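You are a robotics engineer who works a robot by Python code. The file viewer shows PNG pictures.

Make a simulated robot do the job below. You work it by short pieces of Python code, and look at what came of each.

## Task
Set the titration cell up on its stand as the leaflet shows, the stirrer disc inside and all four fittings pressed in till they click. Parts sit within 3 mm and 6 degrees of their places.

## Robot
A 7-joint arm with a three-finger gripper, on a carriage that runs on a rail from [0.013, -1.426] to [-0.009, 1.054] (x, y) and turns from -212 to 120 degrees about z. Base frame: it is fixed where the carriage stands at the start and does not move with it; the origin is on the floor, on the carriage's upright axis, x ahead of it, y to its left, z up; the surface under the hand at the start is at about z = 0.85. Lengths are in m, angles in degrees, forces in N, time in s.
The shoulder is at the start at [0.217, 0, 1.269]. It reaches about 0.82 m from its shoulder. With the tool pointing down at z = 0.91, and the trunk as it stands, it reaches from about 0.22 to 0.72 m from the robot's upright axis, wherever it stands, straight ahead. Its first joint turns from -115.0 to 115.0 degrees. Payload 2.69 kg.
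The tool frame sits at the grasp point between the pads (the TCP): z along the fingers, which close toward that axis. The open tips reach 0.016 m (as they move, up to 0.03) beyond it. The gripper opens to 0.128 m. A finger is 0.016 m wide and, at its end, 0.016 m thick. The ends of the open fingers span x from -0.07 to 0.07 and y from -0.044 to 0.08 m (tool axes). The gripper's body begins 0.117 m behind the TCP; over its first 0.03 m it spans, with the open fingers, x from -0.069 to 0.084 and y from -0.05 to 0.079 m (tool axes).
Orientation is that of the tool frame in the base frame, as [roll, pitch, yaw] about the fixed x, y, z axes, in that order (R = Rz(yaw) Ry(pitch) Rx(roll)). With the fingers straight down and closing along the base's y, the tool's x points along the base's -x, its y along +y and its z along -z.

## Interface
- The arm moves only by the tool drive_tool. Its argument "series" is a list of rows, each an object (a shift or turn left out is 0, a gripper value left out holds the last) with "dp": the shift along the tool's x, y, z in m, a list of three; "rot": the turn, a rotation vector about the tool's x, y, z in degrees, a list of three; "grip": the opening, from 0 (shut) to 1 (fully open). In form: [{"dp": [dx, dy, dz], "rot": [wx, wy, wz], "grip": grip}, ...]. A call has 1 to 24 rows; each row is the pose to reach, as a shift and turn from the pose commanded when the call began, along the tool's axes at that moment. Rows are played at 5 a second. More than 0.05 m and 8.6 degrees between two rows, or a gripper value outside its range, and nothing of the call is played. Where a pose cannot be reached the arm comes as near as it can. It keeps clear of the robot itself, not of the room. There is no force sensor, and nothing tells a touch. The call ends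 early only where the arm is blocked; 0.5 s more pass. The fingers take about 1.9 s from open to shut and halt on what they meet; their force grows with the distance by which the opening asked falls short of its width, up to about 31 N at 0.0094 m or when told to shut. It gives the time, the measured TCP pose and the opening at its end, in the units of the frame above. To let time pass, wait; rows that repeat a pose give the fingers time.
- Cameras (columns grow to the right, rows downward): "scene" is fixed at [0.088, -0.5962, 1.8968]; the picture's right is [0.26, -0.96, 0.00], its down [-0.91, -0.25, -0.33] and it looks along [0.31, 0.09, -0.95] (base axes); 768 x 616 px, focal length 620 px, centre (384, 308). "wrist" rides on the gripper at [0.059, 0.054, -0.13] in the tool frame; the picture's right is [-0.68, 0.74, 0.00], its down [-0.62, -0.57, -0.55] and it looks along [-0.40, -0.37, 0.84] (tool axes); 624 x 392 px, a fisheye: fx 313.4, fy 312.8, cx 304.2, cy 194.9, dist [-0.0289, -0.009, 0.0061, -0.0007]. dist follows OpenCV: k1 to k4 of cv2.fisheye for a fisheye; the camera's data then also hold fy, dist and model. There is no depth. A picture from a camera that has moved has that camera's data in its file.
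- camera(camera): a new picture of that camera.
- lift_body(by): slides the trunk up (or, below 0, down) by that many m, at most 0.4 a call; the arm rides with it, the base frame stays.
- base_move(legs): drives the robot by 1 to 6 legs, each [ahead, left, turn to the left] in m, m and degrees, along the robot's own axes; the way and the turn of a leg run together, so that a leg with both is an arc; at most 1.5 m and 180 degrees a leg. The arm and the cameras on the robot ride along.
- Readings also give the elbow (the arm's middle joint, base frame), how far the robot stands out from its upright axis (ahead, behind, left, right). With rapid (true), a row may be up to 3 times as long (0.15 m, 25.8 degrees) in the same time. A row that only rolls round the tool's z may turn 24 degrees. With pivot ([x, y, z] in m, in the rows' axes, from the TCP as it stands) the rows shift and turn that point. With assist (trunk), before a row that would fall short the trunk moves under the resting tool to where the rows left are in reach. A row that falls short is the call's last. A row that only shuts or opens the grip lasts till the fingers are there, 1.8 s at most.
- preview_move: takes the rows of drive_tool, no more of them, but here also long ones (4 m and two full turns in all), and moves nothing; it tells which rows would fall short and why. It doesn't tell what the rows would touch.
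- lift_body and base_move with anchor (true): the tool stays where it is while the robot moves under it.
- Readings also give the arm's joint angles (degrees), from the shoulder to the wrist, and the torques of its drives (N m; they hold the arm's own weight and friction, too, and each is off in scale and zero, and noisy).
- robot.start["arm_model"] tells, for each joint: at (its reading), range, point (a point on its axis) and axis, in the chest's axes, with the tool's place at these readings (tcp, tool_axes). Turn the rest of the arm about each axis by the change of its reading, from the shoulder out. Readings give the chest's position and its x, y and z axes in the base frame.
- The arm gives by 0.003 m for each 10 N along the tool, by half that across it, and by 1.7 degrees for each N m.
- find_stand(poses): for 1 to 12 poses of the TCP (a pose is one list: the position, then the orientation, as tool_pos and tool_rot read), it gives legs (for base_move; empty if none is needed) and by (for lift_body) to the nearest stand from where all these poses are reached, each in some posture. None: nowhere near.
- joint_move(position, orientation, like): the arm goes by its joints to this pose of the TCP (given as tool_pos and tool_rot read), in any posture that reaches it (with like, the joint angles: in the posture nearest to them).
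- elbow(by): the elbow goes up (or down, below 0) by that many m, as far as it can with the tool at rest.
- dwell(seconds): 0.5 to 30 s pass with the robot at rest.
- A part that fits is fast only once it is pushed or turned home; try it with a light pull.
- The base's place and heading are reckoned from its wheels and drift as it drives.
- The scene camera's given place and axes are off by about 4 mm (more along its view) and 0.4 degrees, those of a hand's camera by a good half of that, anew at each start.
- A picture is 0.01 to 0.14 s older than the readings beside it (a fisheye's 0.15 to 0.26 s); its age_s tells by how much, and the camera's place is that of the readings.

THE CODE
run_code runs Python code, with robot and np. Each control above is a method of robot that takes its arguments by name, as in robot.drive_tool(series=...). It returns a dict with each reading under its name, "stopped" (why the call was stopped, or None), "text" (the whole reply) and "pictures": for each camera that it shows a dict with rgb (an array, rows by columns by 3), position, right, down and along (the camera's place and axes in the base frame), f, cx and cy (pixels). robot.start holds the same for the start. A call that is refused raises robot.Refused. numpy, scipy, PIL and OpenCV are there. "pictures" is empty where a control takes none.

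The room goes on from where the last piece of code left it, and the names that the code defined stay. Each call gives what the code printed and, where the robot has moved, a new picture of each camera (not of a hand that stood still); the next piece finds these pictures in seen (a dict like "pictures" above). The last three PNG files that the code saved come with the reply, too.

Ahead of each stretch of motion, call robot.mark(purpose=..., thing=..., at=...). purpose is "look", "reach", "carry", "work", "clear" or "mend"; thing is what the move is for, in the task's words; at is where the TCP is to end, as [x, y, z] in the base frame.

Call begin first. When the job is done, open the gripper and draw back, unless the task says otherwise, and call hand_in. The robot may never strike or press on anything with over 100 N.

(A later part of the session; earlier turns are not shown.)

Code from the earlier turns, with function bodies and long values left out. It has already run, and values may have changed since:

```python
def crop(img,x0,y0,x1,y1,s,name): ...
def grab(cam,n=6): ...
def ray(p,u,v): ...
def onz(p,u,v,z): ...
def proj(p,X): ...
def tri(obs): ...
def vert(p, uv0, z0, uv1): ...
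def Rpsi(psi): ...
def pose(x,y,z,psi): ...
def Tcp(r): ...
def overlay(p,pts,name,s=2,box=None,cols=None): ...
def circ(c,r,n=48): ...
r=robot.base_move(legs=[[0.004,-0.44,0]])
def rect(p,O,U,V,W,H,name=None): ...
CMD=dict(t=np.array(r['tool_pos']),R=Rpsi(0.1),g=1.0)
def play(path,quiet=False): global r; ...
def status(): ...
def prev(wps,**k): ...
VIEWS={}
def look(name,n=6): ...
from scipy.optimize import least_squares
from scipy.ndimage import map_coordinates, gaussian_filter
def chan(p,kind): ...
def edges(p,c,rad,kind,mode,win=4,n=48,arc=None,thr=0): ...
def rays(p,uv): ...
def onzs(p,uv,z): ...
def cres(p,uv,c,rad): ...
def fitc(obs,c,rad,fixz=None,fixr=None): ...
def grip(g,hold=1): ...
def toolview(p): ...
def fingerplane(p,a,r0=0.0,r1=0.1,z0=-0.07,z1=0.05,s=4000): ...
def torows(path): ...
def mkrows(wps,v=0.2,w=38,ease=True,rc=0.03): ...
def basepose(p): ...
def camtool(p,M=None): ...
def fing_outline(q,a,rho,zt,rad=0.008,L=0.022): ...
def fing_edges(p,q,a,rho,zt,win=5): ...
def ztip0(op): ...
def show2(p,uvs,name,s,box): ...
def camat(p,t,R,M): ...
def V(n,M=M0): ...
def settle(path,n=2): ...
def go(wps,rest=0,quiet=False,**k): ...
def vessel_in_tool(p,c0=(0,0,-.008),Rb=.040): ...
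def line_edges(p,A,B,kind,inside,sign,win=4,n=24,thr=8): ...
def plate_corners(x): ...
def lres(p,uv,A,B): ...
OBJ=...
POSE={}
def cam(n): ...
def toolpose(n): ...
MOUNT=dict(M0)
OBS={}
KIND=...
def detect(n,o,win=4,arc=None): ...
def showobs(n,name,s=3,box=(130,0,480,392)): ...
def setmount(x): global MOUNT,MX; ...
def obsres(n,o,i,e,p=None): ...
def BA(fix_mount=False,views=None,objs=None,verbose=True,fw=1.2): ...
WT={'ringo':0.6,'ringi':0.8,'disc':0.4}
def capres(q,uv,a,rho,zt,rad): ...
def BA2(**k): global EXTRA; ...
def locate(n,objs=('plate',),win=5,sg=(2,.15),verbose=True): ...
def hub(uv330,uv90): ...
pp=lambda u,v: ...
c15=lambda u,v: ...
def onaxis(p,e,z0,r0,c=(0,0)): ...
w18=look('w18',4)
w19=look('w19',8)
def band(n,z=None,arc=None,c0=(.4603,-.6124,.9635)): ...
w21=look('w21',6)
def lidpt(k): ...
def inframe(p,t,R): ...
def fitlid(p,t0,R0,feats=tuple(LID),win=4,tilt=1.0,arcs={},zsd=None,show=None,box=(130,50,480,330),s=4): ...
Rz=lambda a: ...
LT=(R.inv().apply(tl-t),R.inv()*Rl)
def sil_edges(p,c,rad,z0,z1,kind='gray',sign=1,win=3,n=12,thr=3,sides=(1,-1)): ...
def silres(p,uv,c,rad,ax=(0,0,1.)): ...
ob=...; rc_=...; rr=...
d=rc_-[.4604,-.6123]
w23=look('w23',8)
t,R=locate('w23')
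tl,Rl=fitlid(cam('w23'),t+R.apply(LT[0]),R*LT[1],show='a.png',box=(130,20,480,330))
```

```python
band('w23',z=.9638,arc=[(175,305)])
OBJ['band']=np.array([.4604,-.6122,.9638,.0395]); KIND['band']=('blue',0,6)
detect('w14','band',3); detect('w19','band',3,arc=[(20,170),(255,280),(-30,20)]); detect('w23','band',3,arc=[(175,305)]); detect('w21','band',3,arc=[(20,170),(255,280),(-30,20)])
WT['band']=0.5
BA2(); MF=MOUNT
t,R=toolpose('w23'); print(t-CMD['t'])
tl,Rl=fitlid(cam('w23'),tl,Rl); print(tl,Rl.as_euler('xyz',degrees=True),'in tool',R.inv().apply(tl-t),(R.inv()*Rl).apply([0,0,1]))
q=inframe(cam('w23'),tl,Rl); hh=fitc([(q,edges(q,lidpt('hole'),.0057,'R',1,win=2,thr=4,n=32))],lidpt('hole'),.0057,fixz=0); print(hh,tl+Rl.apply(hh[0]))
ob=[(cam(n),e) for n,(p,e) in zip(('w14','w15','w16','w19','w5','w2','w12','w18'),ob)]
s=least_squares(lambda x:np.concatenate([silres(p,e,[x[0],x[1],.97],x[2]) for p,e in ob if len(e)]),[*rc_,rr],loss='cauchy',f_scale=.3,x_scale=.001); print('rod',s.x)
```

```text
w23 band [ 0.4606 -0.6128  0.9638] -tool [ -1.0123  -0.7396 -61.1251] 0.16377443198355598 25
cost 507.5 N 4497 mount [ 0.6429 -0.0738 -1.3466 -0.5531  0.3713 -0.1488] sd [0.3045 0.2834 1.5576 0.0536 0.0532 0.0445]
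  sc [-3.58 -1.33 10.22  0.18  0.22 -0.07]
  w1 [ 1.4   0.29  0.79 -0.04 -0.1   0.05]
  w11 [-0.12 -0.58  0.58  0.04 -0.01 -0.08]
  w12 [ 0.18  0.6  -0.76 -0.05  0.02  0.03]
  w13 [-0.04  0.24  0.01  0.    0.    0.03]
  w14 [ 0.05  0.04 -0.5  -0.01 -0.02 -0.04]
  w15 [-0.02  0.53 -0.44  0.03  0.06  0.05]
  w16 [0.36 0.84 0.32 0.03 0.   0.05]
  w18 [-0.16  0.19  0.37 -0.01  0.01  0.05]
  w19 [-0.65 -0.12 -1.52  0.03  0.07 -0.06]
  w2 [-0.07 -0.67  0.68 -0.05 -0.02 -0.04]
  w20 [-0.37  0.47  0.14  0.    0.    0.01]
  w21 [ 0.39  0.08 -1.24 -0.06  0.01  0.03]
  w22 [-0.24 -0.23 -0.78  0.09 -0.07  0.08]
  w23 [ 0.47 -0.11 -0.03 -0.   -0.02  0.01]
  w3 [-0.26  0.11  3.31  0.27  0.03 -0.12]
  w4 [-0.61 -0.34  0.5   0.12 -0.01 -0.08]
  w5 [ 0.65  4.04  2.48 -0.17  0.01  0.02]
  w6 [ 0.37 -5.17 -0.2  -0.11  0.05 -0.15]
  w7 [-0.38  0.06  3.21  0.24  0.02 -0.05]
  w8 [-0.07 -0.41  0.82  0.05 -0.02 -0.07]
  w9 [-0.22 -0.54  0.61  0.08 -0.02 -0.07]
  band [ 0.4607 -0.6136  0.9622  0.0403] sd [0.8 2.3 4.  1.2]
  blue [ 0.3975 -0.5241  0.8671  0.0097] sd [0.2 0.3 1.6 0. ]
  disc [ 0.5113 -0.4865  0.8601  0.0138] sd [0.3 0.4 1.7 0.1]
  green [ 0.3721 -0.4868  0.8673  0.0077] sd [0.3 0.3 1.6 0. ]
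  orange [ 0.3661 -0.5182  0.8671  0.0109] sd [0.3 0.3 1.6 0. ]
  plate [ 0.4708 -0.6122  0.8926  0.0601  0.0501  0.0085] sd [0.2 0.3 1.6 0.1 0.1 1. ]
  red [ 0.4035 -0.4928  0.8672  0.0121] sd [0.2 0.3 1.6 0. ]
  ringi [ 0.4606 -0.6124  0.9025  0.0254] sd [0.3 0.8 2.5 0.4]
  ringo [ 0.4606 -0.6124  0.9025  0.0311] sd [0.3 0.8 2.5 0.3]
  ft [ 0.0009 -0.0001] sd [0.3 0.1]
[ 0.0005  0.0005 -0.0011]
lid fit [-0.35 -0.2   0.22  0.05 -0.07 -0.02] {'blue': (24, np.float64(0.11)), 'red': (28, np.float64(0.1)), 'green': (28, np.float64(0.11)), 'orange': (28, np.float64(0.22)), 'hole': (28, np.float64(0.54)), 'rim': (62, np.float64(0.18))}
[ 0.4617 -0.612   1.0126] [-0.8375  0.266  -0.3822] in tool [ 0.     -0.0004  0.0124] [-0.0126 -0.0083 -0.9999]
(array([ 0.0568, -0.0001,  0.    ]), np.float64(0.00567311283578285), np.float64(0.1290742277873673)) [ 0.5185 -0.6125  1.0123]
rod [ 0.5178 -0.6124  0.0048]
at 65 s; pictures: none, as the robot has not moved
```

```python
go([([0.4601,-0.6127,1.021],None,None),([0.4601,-0.6127,1.013],None,None)],v=0.02,rc=0.001,rest=1)
w24=look('w24',6)
t,R=locate('w24')
def lidcheck(n,show='a.png'):
    global tl,Rl
    t,R=toolpose(n)
    tl,Rl=fitlid(cam(n),t+R.apply(LT[0]),R*LT[1],show=None)
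    print(tl,Rl.as_euler('xyz',degrees=True),'in tool',R.inv().apply(tl-t),(R.inv()*Rl).apply([0,0,1]),'hole',tl+Rl.apply([.0568,0,0]))
    if show: crop(VIEWS[n]['rgb'],160,50,440,290,5,show)
lidcheck('w24')
```

```text
t 66.1 cmd [ 0.4601 -0.6127  1.013 ] meas-cmd mm [1.  0.8 0.4] rot err [0.07 0.12 0.1 ] open 0.0844 q [-7.9, 48.2, 35.8, 122.4, -6.4, 25.3, -152.2] tq [-0.2, 0.14, -12.55, -3.44, -0.23, -0.23, 0.11] chest [0.0018, -0.4298, 1.2833]
w24 tool [ 0.4606 -0.6117  1.0051] -cmd mm [ 0.5  1.  -7.9] rot-cmd [0.03 0.06 0.04] corr [ 0.28  1.12 -7.84  0.01  0.01 -0.03] rms 1.56
lid fit [ 0.49 -0.14 -0.16 -0.01  0.11 -0.04] {'blue': (24, np.float64(0.1)), 'red': (28, np.float64(0.1)), 'green': (28, np.float64(0.1)), 'orange': (28, np.float64(0.21)), 'hole': (28, np.float64(0.44)), 'rim': (60, np.float64(0.26))}
[ 0.461  -0.6116  0.9928] [-0.7813  0.1361 -0.4365] in tool [ 0.     -0.0004  0.0123] [-0.0133 -0.0052 -0.9999] hole [ 0.5178 -0.612   0.9926]
at 66 s; pictures: scene, wrist, a.png
```

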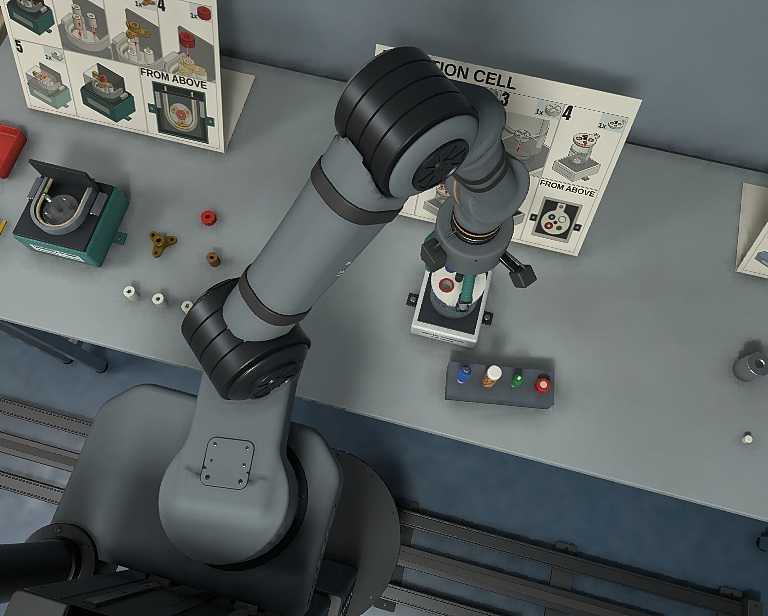

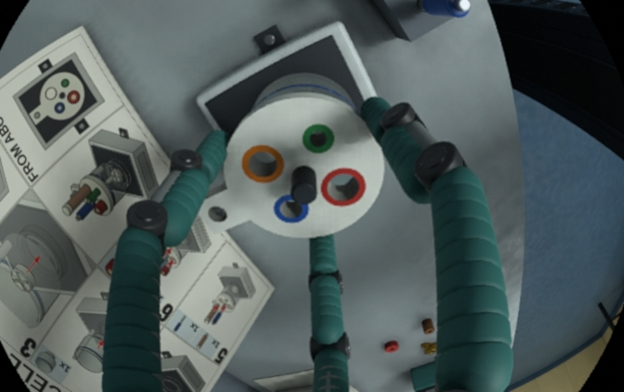

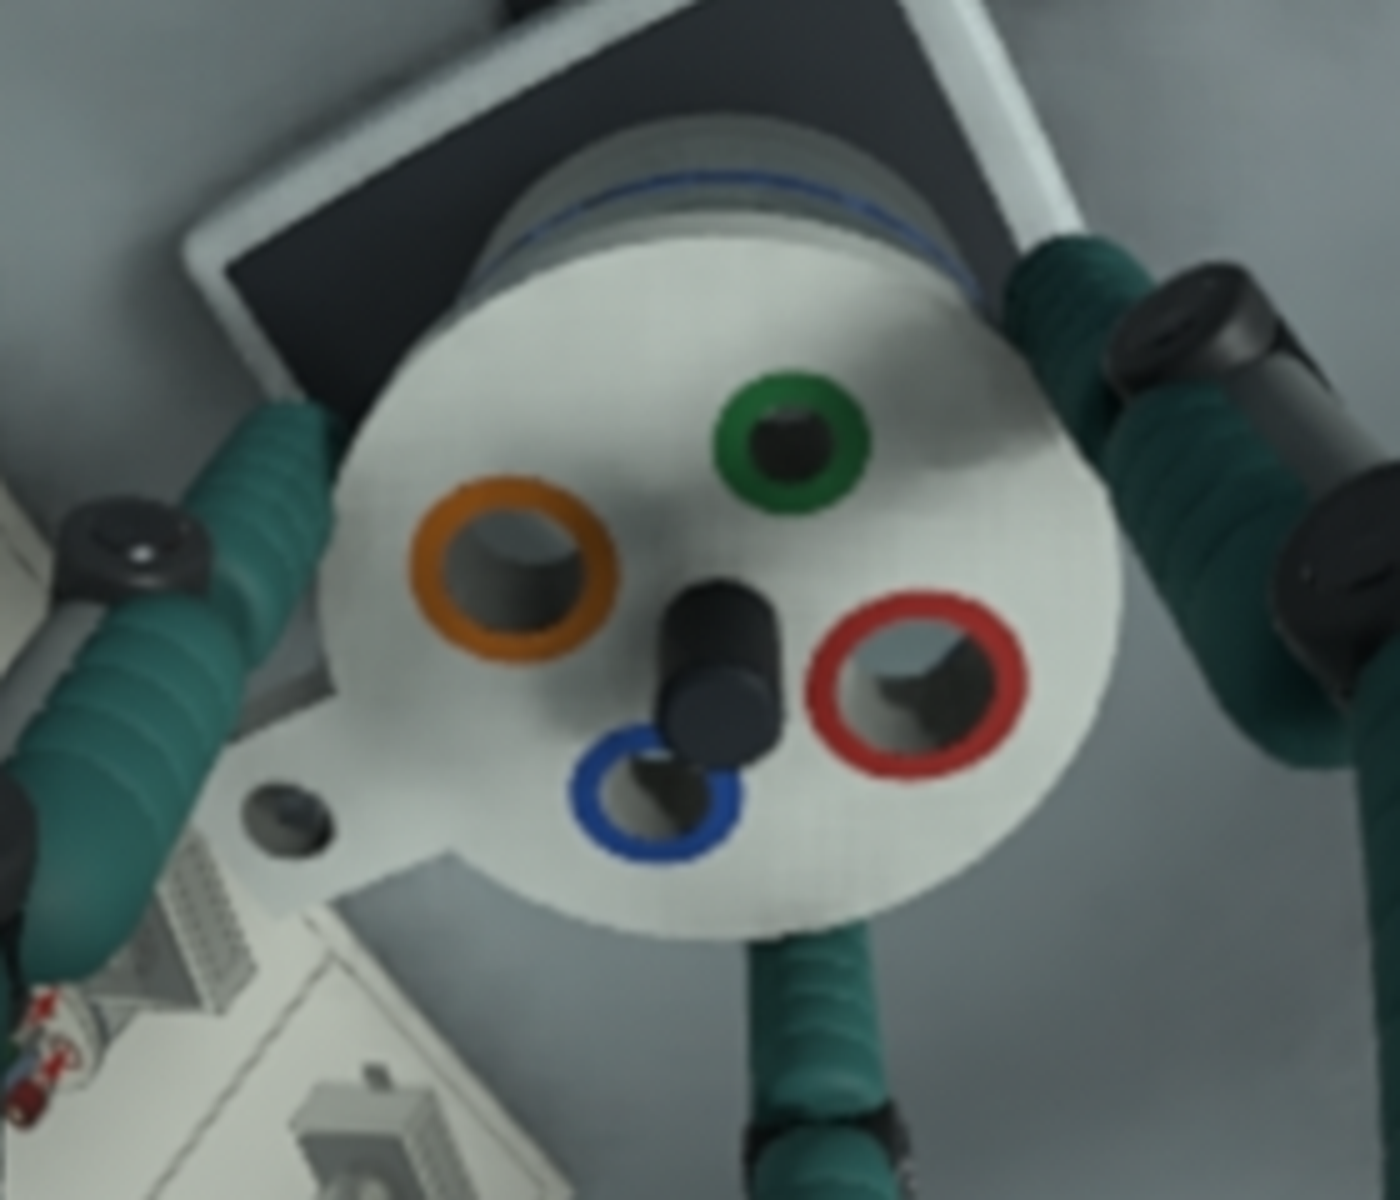

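```python
showobs('w24','a.png',5,(170,0,420,170)); showobs('w23','b.png',5,(170,0,420,170))
print({k:len(e) for k,e in OBS.items() if k[0] in('w23','w24')}); print(w24['position'],w23['position'])
```

```text
{('w23', 'plate', 1): 16, ('w23', 'plate', 2): 24, ('w24', 'plate', 1): 15, ('w24', 'plate', 2): 24, ('w24', 'plate', 3): 6}
[ 0.4239 -0.6848  1.1428] [ 0.4252 -0.6833  1.1553]
at 66 s; pictures: a.png, b.png
```

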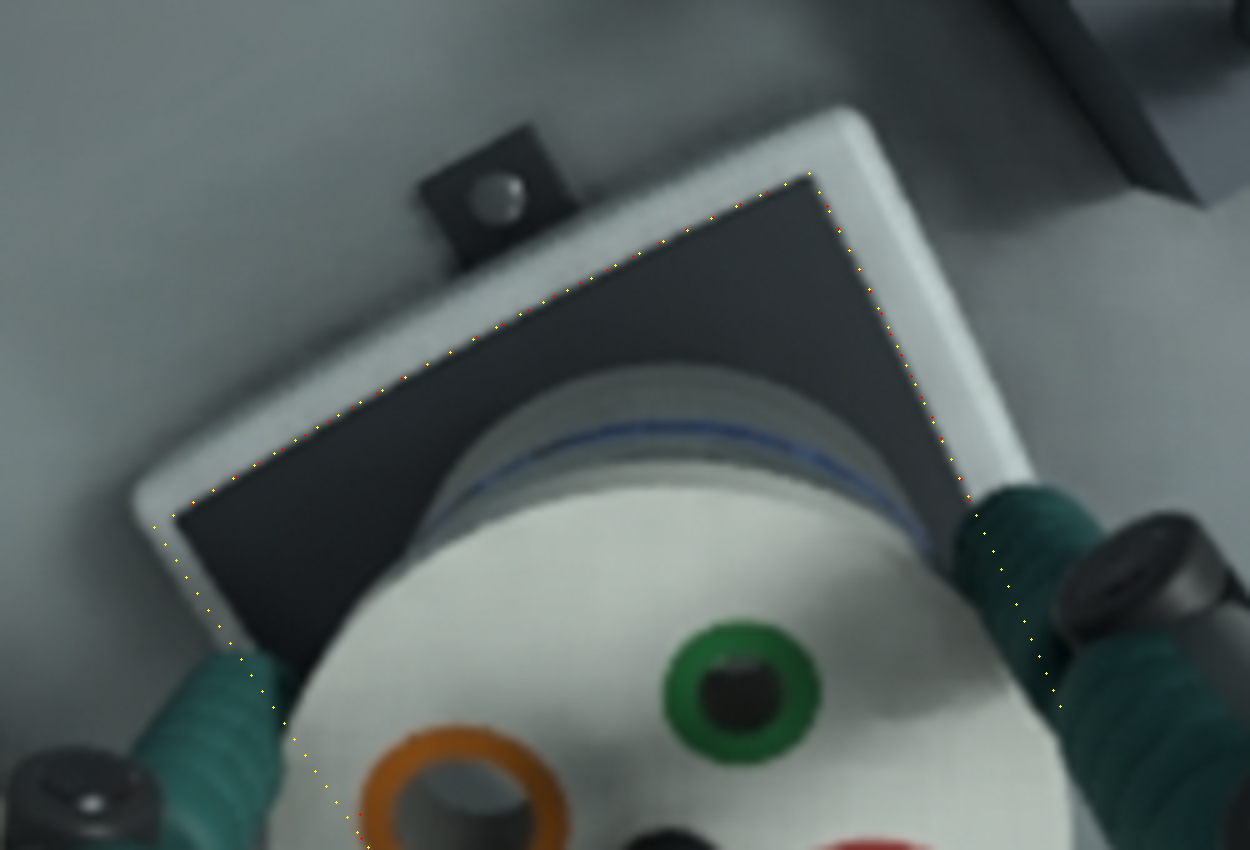

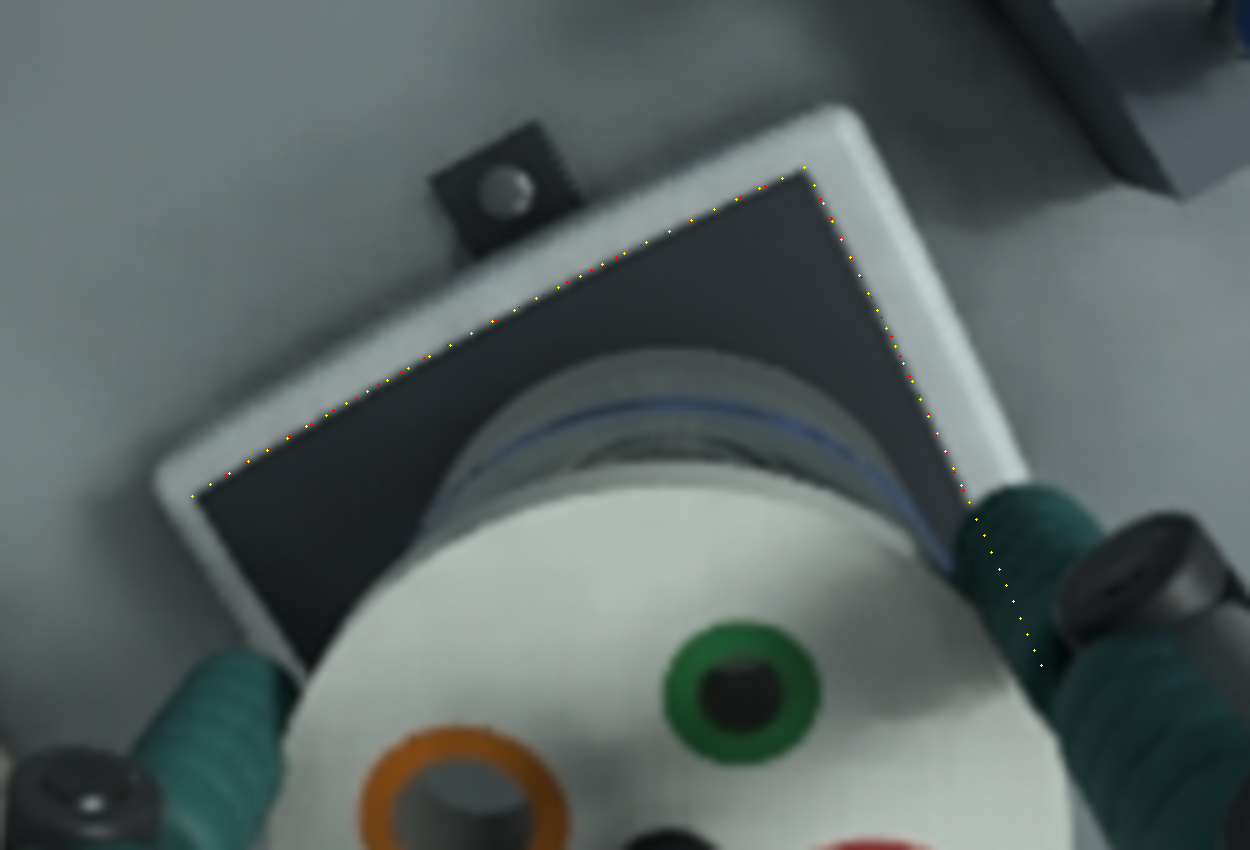

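```python
OCC=[]  # upright cylinders that hide the plate: (x,y,r,z0,z1)
def hidden(p,X):
    o=p['position']
    for x,y,rr,z0,z1 in OCC:
        for z in np.linspace(z0,z1,6):
            P=X+(o-X)*(z-X[2])/(o[2]-X[2])
            if np.hypot(P[0]-x,P[1]-y)<rr: return True
    return False
def line_edges(p,A,B,kind,inside,sign,win=4,n=24,thr=6):
    im=p['rgb'].astype(float); I=im.mean(2); out=[]
    for f in np.linspace(.06,.94,n):
        X=A+f*(B-A)
        if hidden(p,X): continue
        q=proj(p,X)[0]; tg=proj(p,X+(B-A)*.01)[0]-q; tg/=np.linalg.norm(tg); nn=np.array([tg[1],-tg[0]])
        if nn@(proj(p,X+(X-inside)*.02)[0]-q)<0: nn=-nn
        s=np.arange(-win-2,win+2.01,.1); xy=q+s[:,None]*nn
        if xy.min()<1 or xy[:,0].max()>I.shape[1]-2 or xy[:,1].max()>I.shape[0]-2: continue
        v=gaussian_filter(np.mean([map_coordinates(I,[xy[:,1]+k*tg[1],xy[:,0]+k*tg[0]],order=1) for k in(-1,0,1)],0),5)
        g=sign*np.gradient(v,.1); i=20+np.argmax(g[20:-20])
        ci=im[int(round(xy[i-20,1])),int(round(xy[i-20,0]))]; co=im[int(round(xy[i+15,1])),int(round(xy[i+15,0]))]
        if g[i]>thr and 20<i<len(s)-21 and v[i-20]<72 and v[i+12]>v[i-20]+35 and np.ptp(ci)<16 and np.ptp(co)<24: out.append(q+s[i]*nn)
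    return np.array(out).reshape(-1,2)
OCC=[(.4606,-.6124,.047,.925,1.012)]
POSE['w24']=np.zeros(6); locate('w24'); locate('w23'); lidcheck('w24',None)
print({k:len(e) for k,e in OBS.items() if k[0] in('w23','w24')})
```

```text
w24 tool [ 0.461  -0.6123  1.0123] -cmd mm [ 0.9  0.4 -0.7] rot-cmd [0.04 0.05 0.03] corr [ 0.65  0.51 -0.68  0.01 -0.   -0.03] rms 0.14
w23 tool [ 0.4613 -0.6121  1.0247] -cmd mm [ 0.5  0.5 -1.3] rot-cmd [0.   0.02 0.01] corr [ 0.51 -0.13 -0.27  0.01 -0.01  0.  ] rms 0.16
lid fit [ 0.49 -0.14 -0.16 -0.01  0.11 -0.04] {'blue': (24, np.float64(0.1)), 'red': (28, np.float64(0.1)), 'green': (28, np.float64(0.1)), 'orange': (28, np.float64(0.21)), 'hole': (28, np.float64(0.44)), 'rim': (60, np.float64(0.26))}
[ 0.4614 -0.6122  0.9999] [-0.7778  0.1225 -0.4444] in tool [ 0.     -0.0004  0.0123] [-0.0133 -0.0052 -0.9999] hole [ 0.5182 -0.6127  0.9998]
{('w23', 'plate', 1): 15, ('w23', 'plate', 2): 24, ('w24', 'plate', 1): 15, ('w24', 'plate', 2): 24, ('w24', 'plate', 3): 6, ('w23', 'plate', 3): 8}
at 66 s; pictures: none, as the robot has not moved
```

```python
go([([0.4596,-0.6127,1.005],None,None),([0.4596,-0.6127,0.9925],None,None)],v=0.022,rc=0.001,rest=2)
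w25=look('w25',6)
t,R=locate('w25'); lidcheck('w25')
```

```text
t 68.0 cmd [ 0.4596 -0.6127  0.9925] meas-cmd mm [0.7 0.6 0. ] rot err [0.  0.  0.3] open 0.0844 q [-8.1, 48.5, 39.5, 122.1, -5.3, 21.3, -151.5] tq [0.36, 1.06, -12.12, -3.07, -0.17, -0.48, 0.17] chest [0.0014, -0.4296, 1.2833]
w25 tool [ 0.4605 -0.6127  0.993 ] -cmd mm [0.9 0.  0.5] rot-cmd [ 0.03 -0.04  0.23] corr [ 0.31 -0.15 -0.03 -0.   -0.01  0.04] rms 0.13
lid fit [ 0.51 -0.1  -0.21  0.    0.37  0.07] {'blue': (24, np.float64(0.11)), 'red': (28, np.float64(0.11)), 'green': (28, np.float64(0.11)), 'orange': (28, np.float64(0.19)), 'hole': (20, np.float64(0.6)), 'rim': (61, np.float64(0.18))}
[ 0.4609 -0.6125  0.9806] [-0.7652  0.3066 -0.1295] in tool [ 0.     -0.0004  0.0124] [-0.0117 -0.0095 -0.9999] hole [ 0.5177 -0.6127  0.9803]
at 68 s; pictures: scene, wrist, a.png
```

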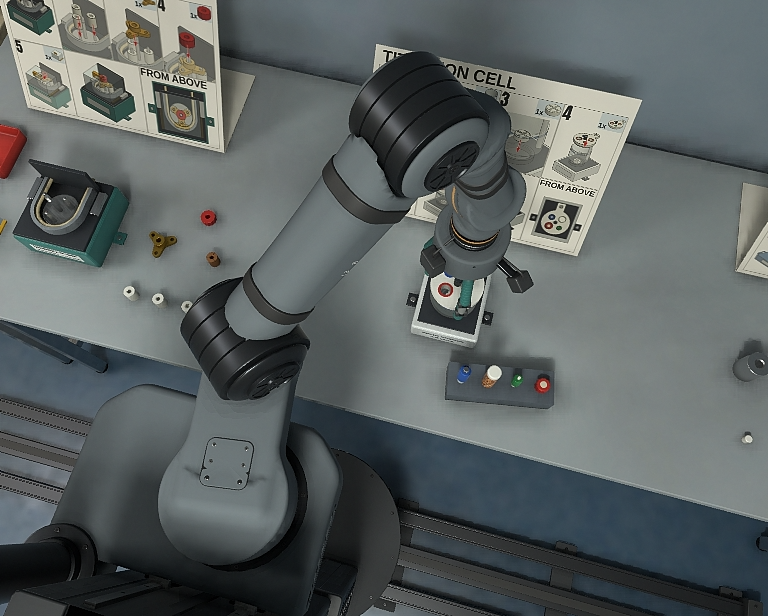

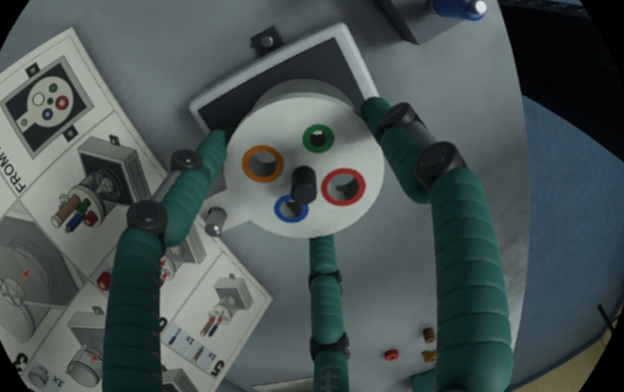

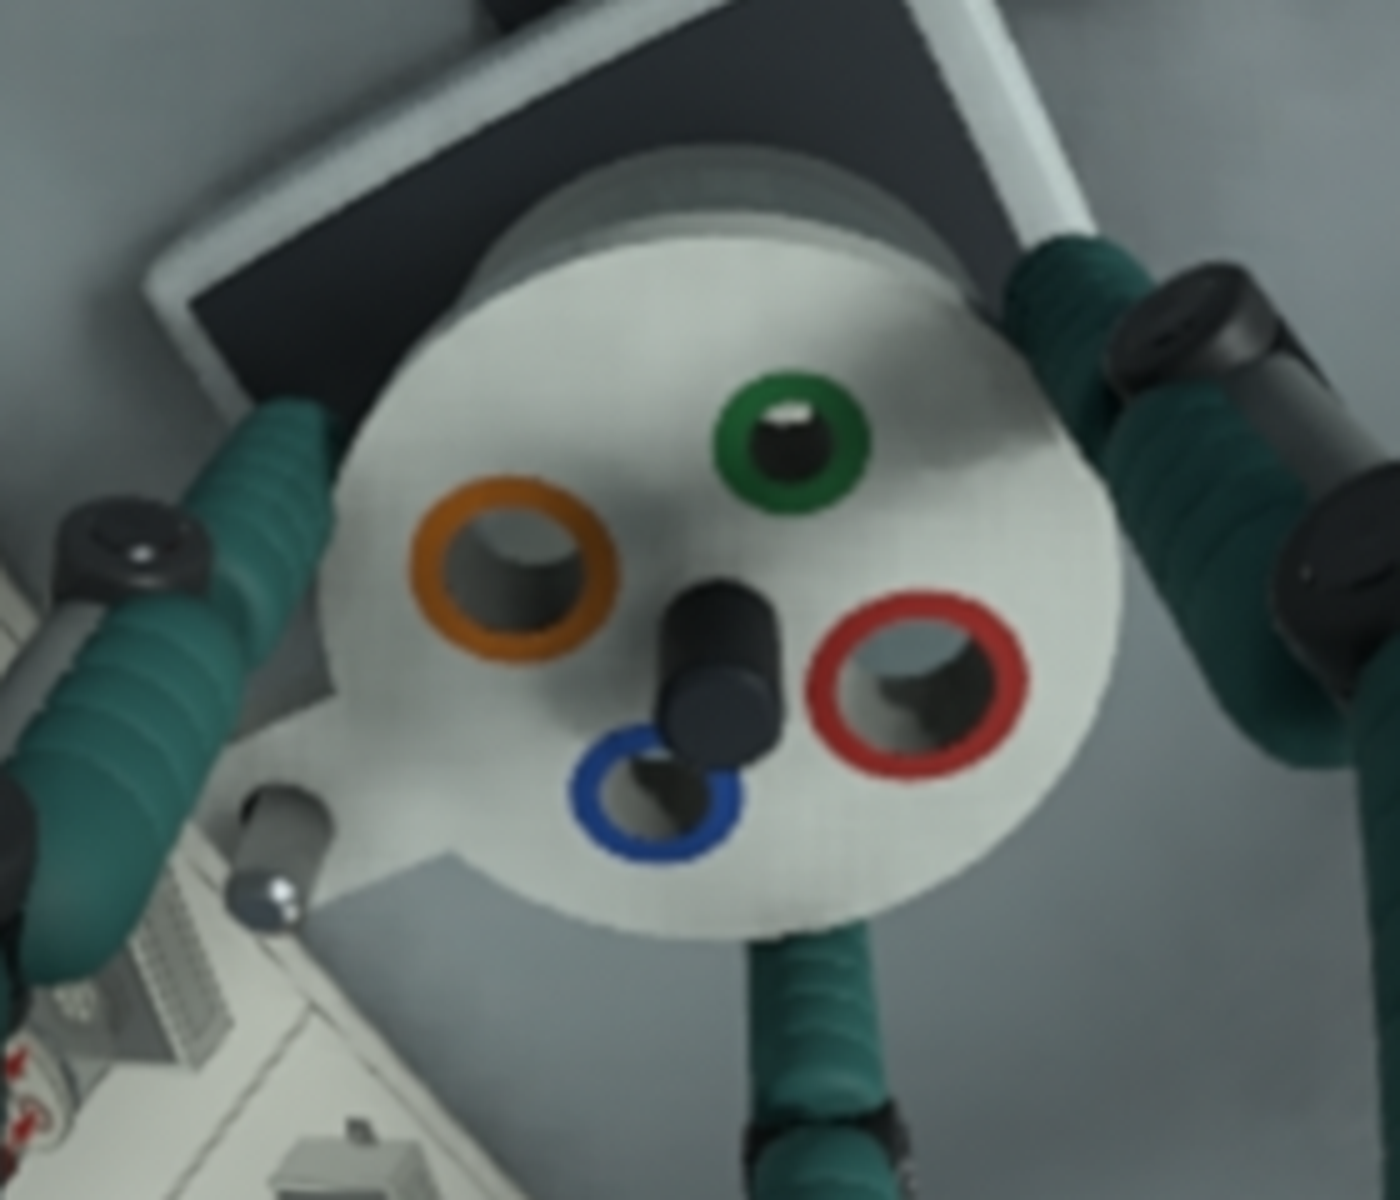

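```python
robot.mark(purpose="clear",thing="lid",at=[0.4596,-0.6127,1.04])
grip(0.76,1)
w26=look('w26',8)
t,R=locate('w26'); lidcheck('w26',None)
crop(w19['rgb'],80,120,180,285,7,'a.png'); crop(w21['rgb'],55,135,175,305,7,'b.png'); crop(w18['rgb'],20,270,130,385,9,'c.png')
```

```text
t 68.8 cmd [ 0.4596 -0.6127  0.9925] meas-cmd mm [ 0.4 -0.1 -0.5] rot err [0.  0.  0.3] open 0.0981 q [-8.1, 48.5, 39.6, 122.1, -5.3, 21.2, -151.4] tq [-0.84, 0.21, -12.28, -1.57, -0.12, 0.01, -0.01] chest [0.0016, -0.43, 1.2833]
w26 tool [ 0.4609 -0.6144  0.9921] -cmd mm [ 1.3 -1.7 -0.4] rot-cmd [ 0.   -0.03  0.23] corr [ 1.08 -1.27 -0.17 -0.01 -0.01  0.06] rms 0.19
lid fit [0.17 1.5  0.76 0.17 0.38 0.27] {'blue': (24, np.float64(0.1)), 'red': (28, np.float64(0.1)), 'green': (28, np.float64(0.12)), 'orange': (28, np.float64(0.12)), 'hole': (21, np.float64(0.56)), 'rim': (65, np.float64(0.2))}
[ 0.461  -0.6127  0.9807] [-0.62    0.3279  0.0755] in tool [-0.0016 -0.0005  0.0114] [-0.0088 -0.0089 -0.9999] hole [ 0.5178 -0.6126  0.9804]
at 69 s; pictures: scene, wrist, a.png, b.png, c.png
```

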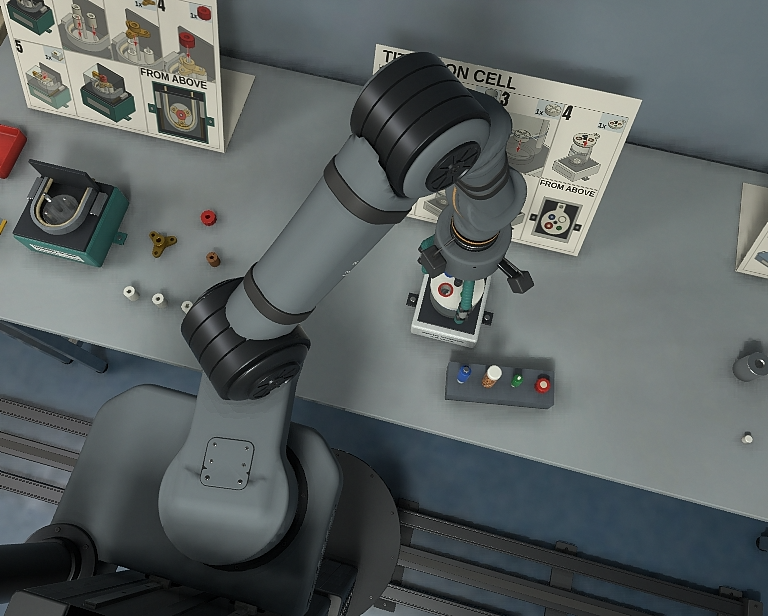

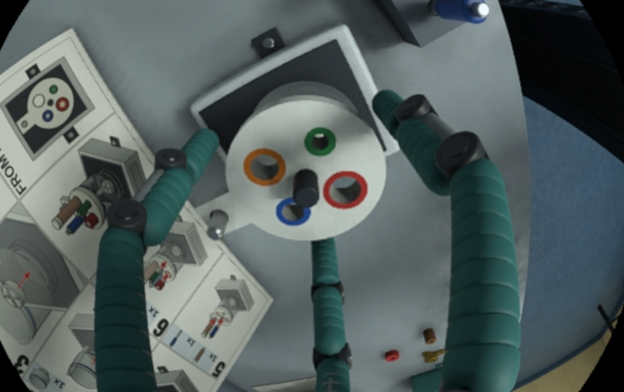

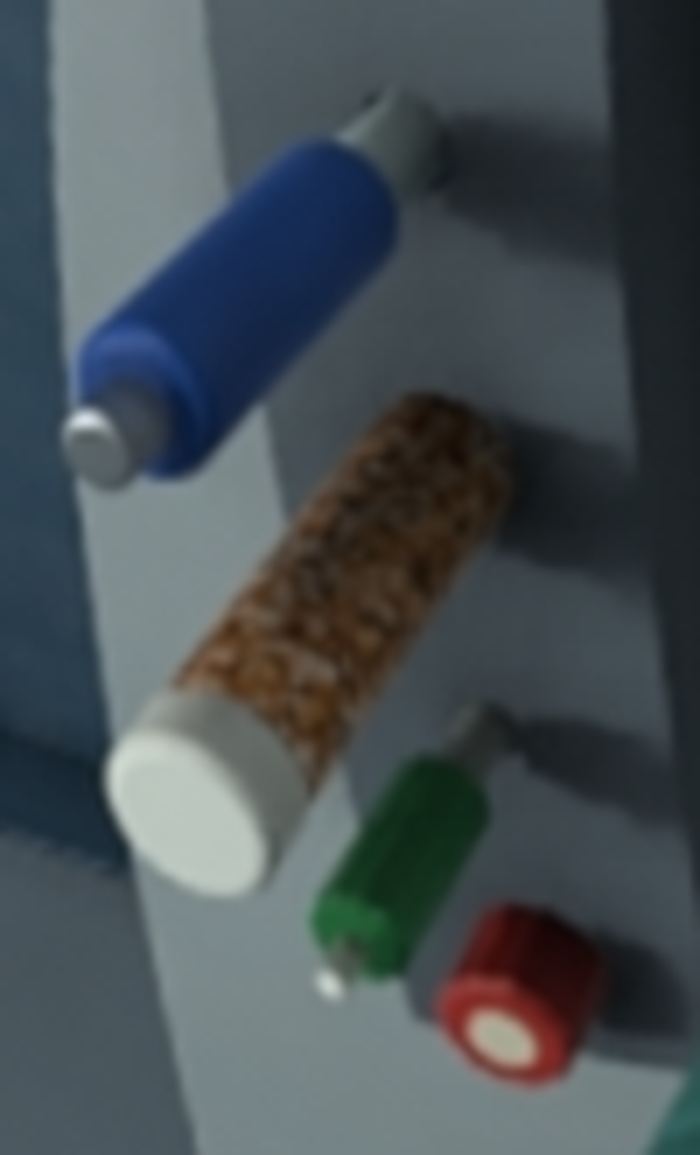

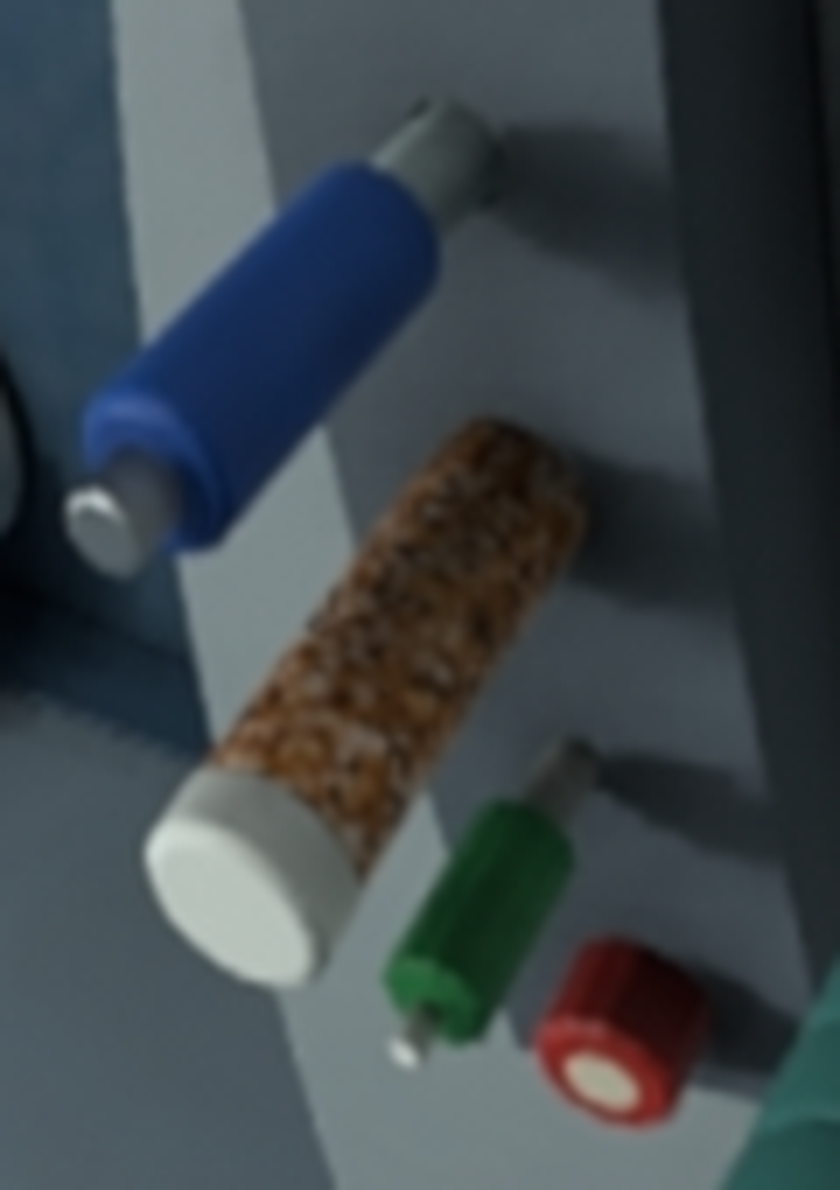

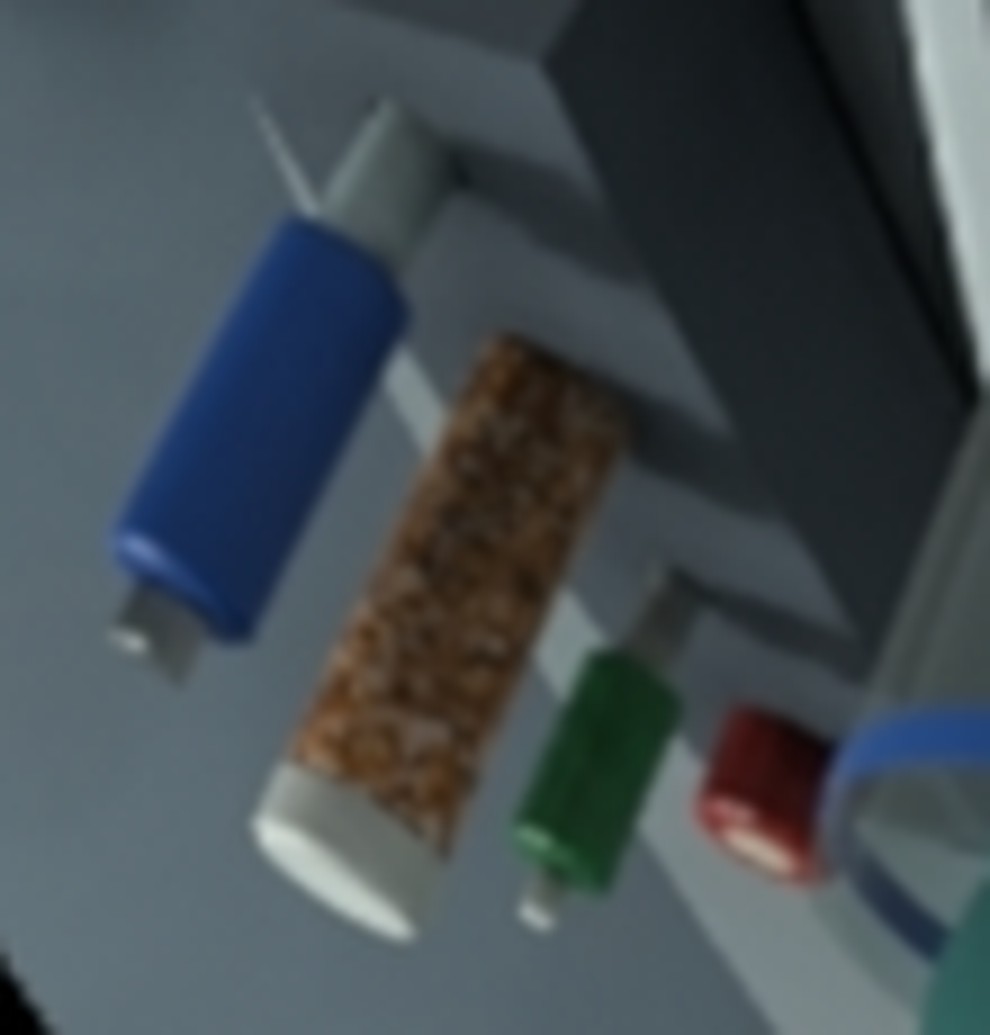

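```python
cp=lambda x0,y0,s:(lambda u,v:(x0+u/s-.5,y0+v/s-.5))
a19,a21,a18=cp(80,120,7),cp(55,135,7),cp(20,270,9)
FT_={}
for k,u19,u21,u18,u1,us in(('blue',(97,448),(100,533),(148,653),(96,32),(465.7,369.3)),('tube',(186,812),(232,902),(333,880),(85,61),(494.3,372)),('green',(330,985),(404,1052),(536,915),(82.5,83),(518.5,377.5)),('red',(502,1038),(601,1078),(755,850),(87.5,100),(542.8,384))):
    X,e=tri([(cam('w19'),*a19(*u19)),(cam('w21'),*a21(*u21)),(cam('w18'),*a18(*u18)),(cam('w1'),*u1),(cam('sc'),*us)]); FT_[k]=X; print(k,X,e)
PROF={'blue':[(0,.004),(.008,.004),(.008,.008),(.054,.008),(.054,.0055),(.074,.0055)],'tube':[(0,.0108),(.009,.0108),(.009,.010),(.072,.010)],'green':[(0,.002),(.008,.002),(.008,.0065),(.038,.0065),(.038,.0035),(.055,.0035)],'red':[(0,.0112),(.017,.0112)]}
def profpts(top,prof,R=None): 
    P=np.vstack([circ([0,0,-d],r_,24) for d,r_ in prof]); return np.array(top)+(P if R is None else R.apply(P))
pts=[profpts(FT_[k],PROF[k]) for k in FT_]
overlay(cam('w21'),pts,'a.png',7,(55,135,175,305),cols=[(255,255,0)]*4); overlay(cam('w18'),pts,'b.png',9,(20,270,130,385),cols=[(255,255,0)]*4)
overlay(cam('w1'),pts,'c.png',9,(70,10,150,115),cols=[(255,255,0)]*4)
```

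```text
blue [ 0.3302 -0.6589  0.9625] [array([-0.3,  0.5]), array([ 0.2, -0.6]), array([-1.1,  0.2]), array([0.8, 0.3]), array([0.3, 0.2])]
tube [ 0.3377 -0.702   0.9634] [array([0.4, 0.9]), array([0.1, 0. ]), array([-0.2, -0.4]), array([-0.1, -0.3]), array([-0. , -0.1])]
green [ 0.3441 -0.7432  0.9457] [array([0.4, 0.1]), array([ 0.4, -0.1]), array([-0.4, -0. ]), array([-0.1, -0.5]), array([ 0.4, -0.2])]
red [ 0.3527 -0.7876  0.9099] [array([0.2, 0.1]), array([ 0. , -0.1]), array([ 0. , -0.2]), array([-0.4,  0.5]), array([-0.5,  0.1])]
at 69 s; pictures: a.png, b.png, c.png
```

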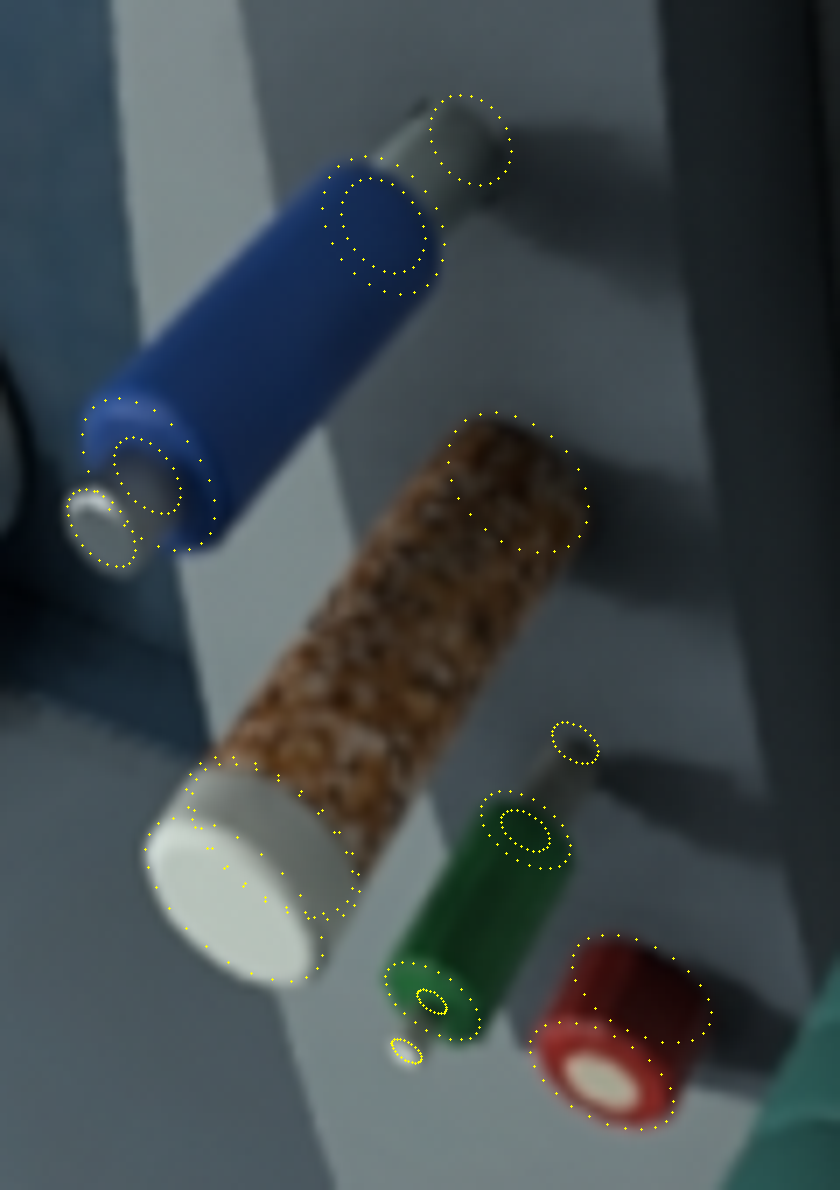

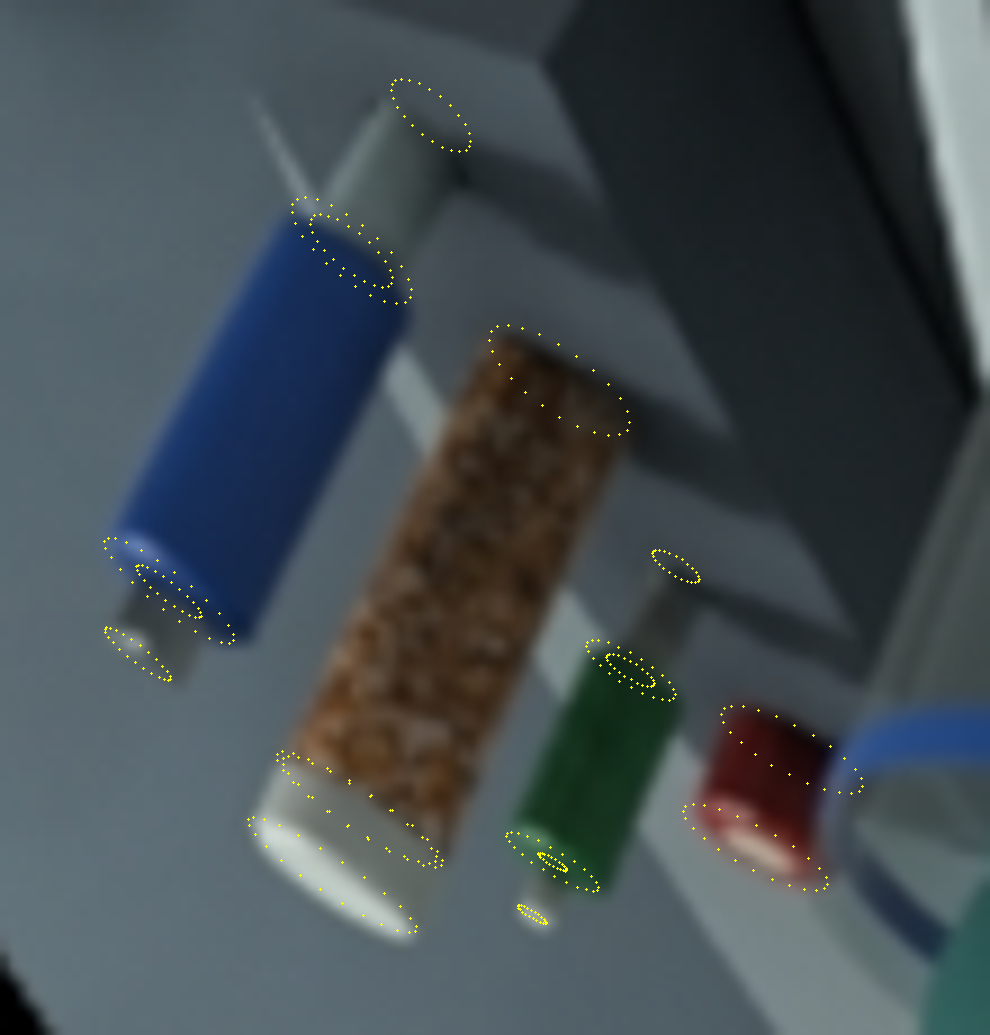

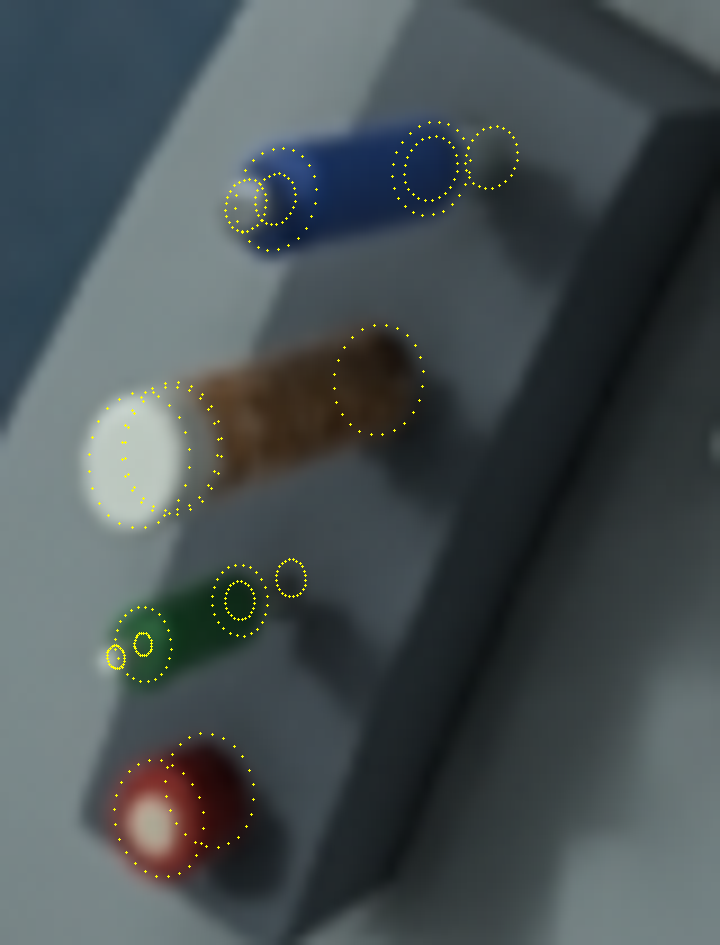

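```python
LC=tl.copy(); ZL=LC[2]
go([([0.4596,-0.6127,1.036],None,None)],v=0.1,quiet=True)
robot.mark(purpose="reach",thing="drying tube fitting",at=[0.3377,-0.702,0.959])
wp=[([0.43,-0.635,1.045],78,0.27),([0.350,-0.693,1.035],12,None),([0.3377,-0.7025,1.005],0,None),([0.3377,-0.7025,0.960],0,None,0.06)]
prev(wp,v=0.14,rc=0.012)
go(wp,v=0.14,rc=0.012,rest=2)
w27=look('w27',8)
crop(w27['rgb'],220,90,400,250,7,'a.png')
```

```text
every row is in reach
t 74.8 cmd [ 0.3377 -0.7025  0.96  ] meas-cmd mm [-1.3 -0.9 -0.3] rot err [-0.2 -0.2  0.3] open 0.0341 q [-8.1, 76.6, 46.1, 121.3, -3.1, 14.4, -72.6] tq [-1.47, 0.06, -12.83, -1.35, -0.03, 0.07, -0.03] chest [0.0033, -0.4315, 1.2859]
at 75 s; pictures: scene, wrist, a.png
```

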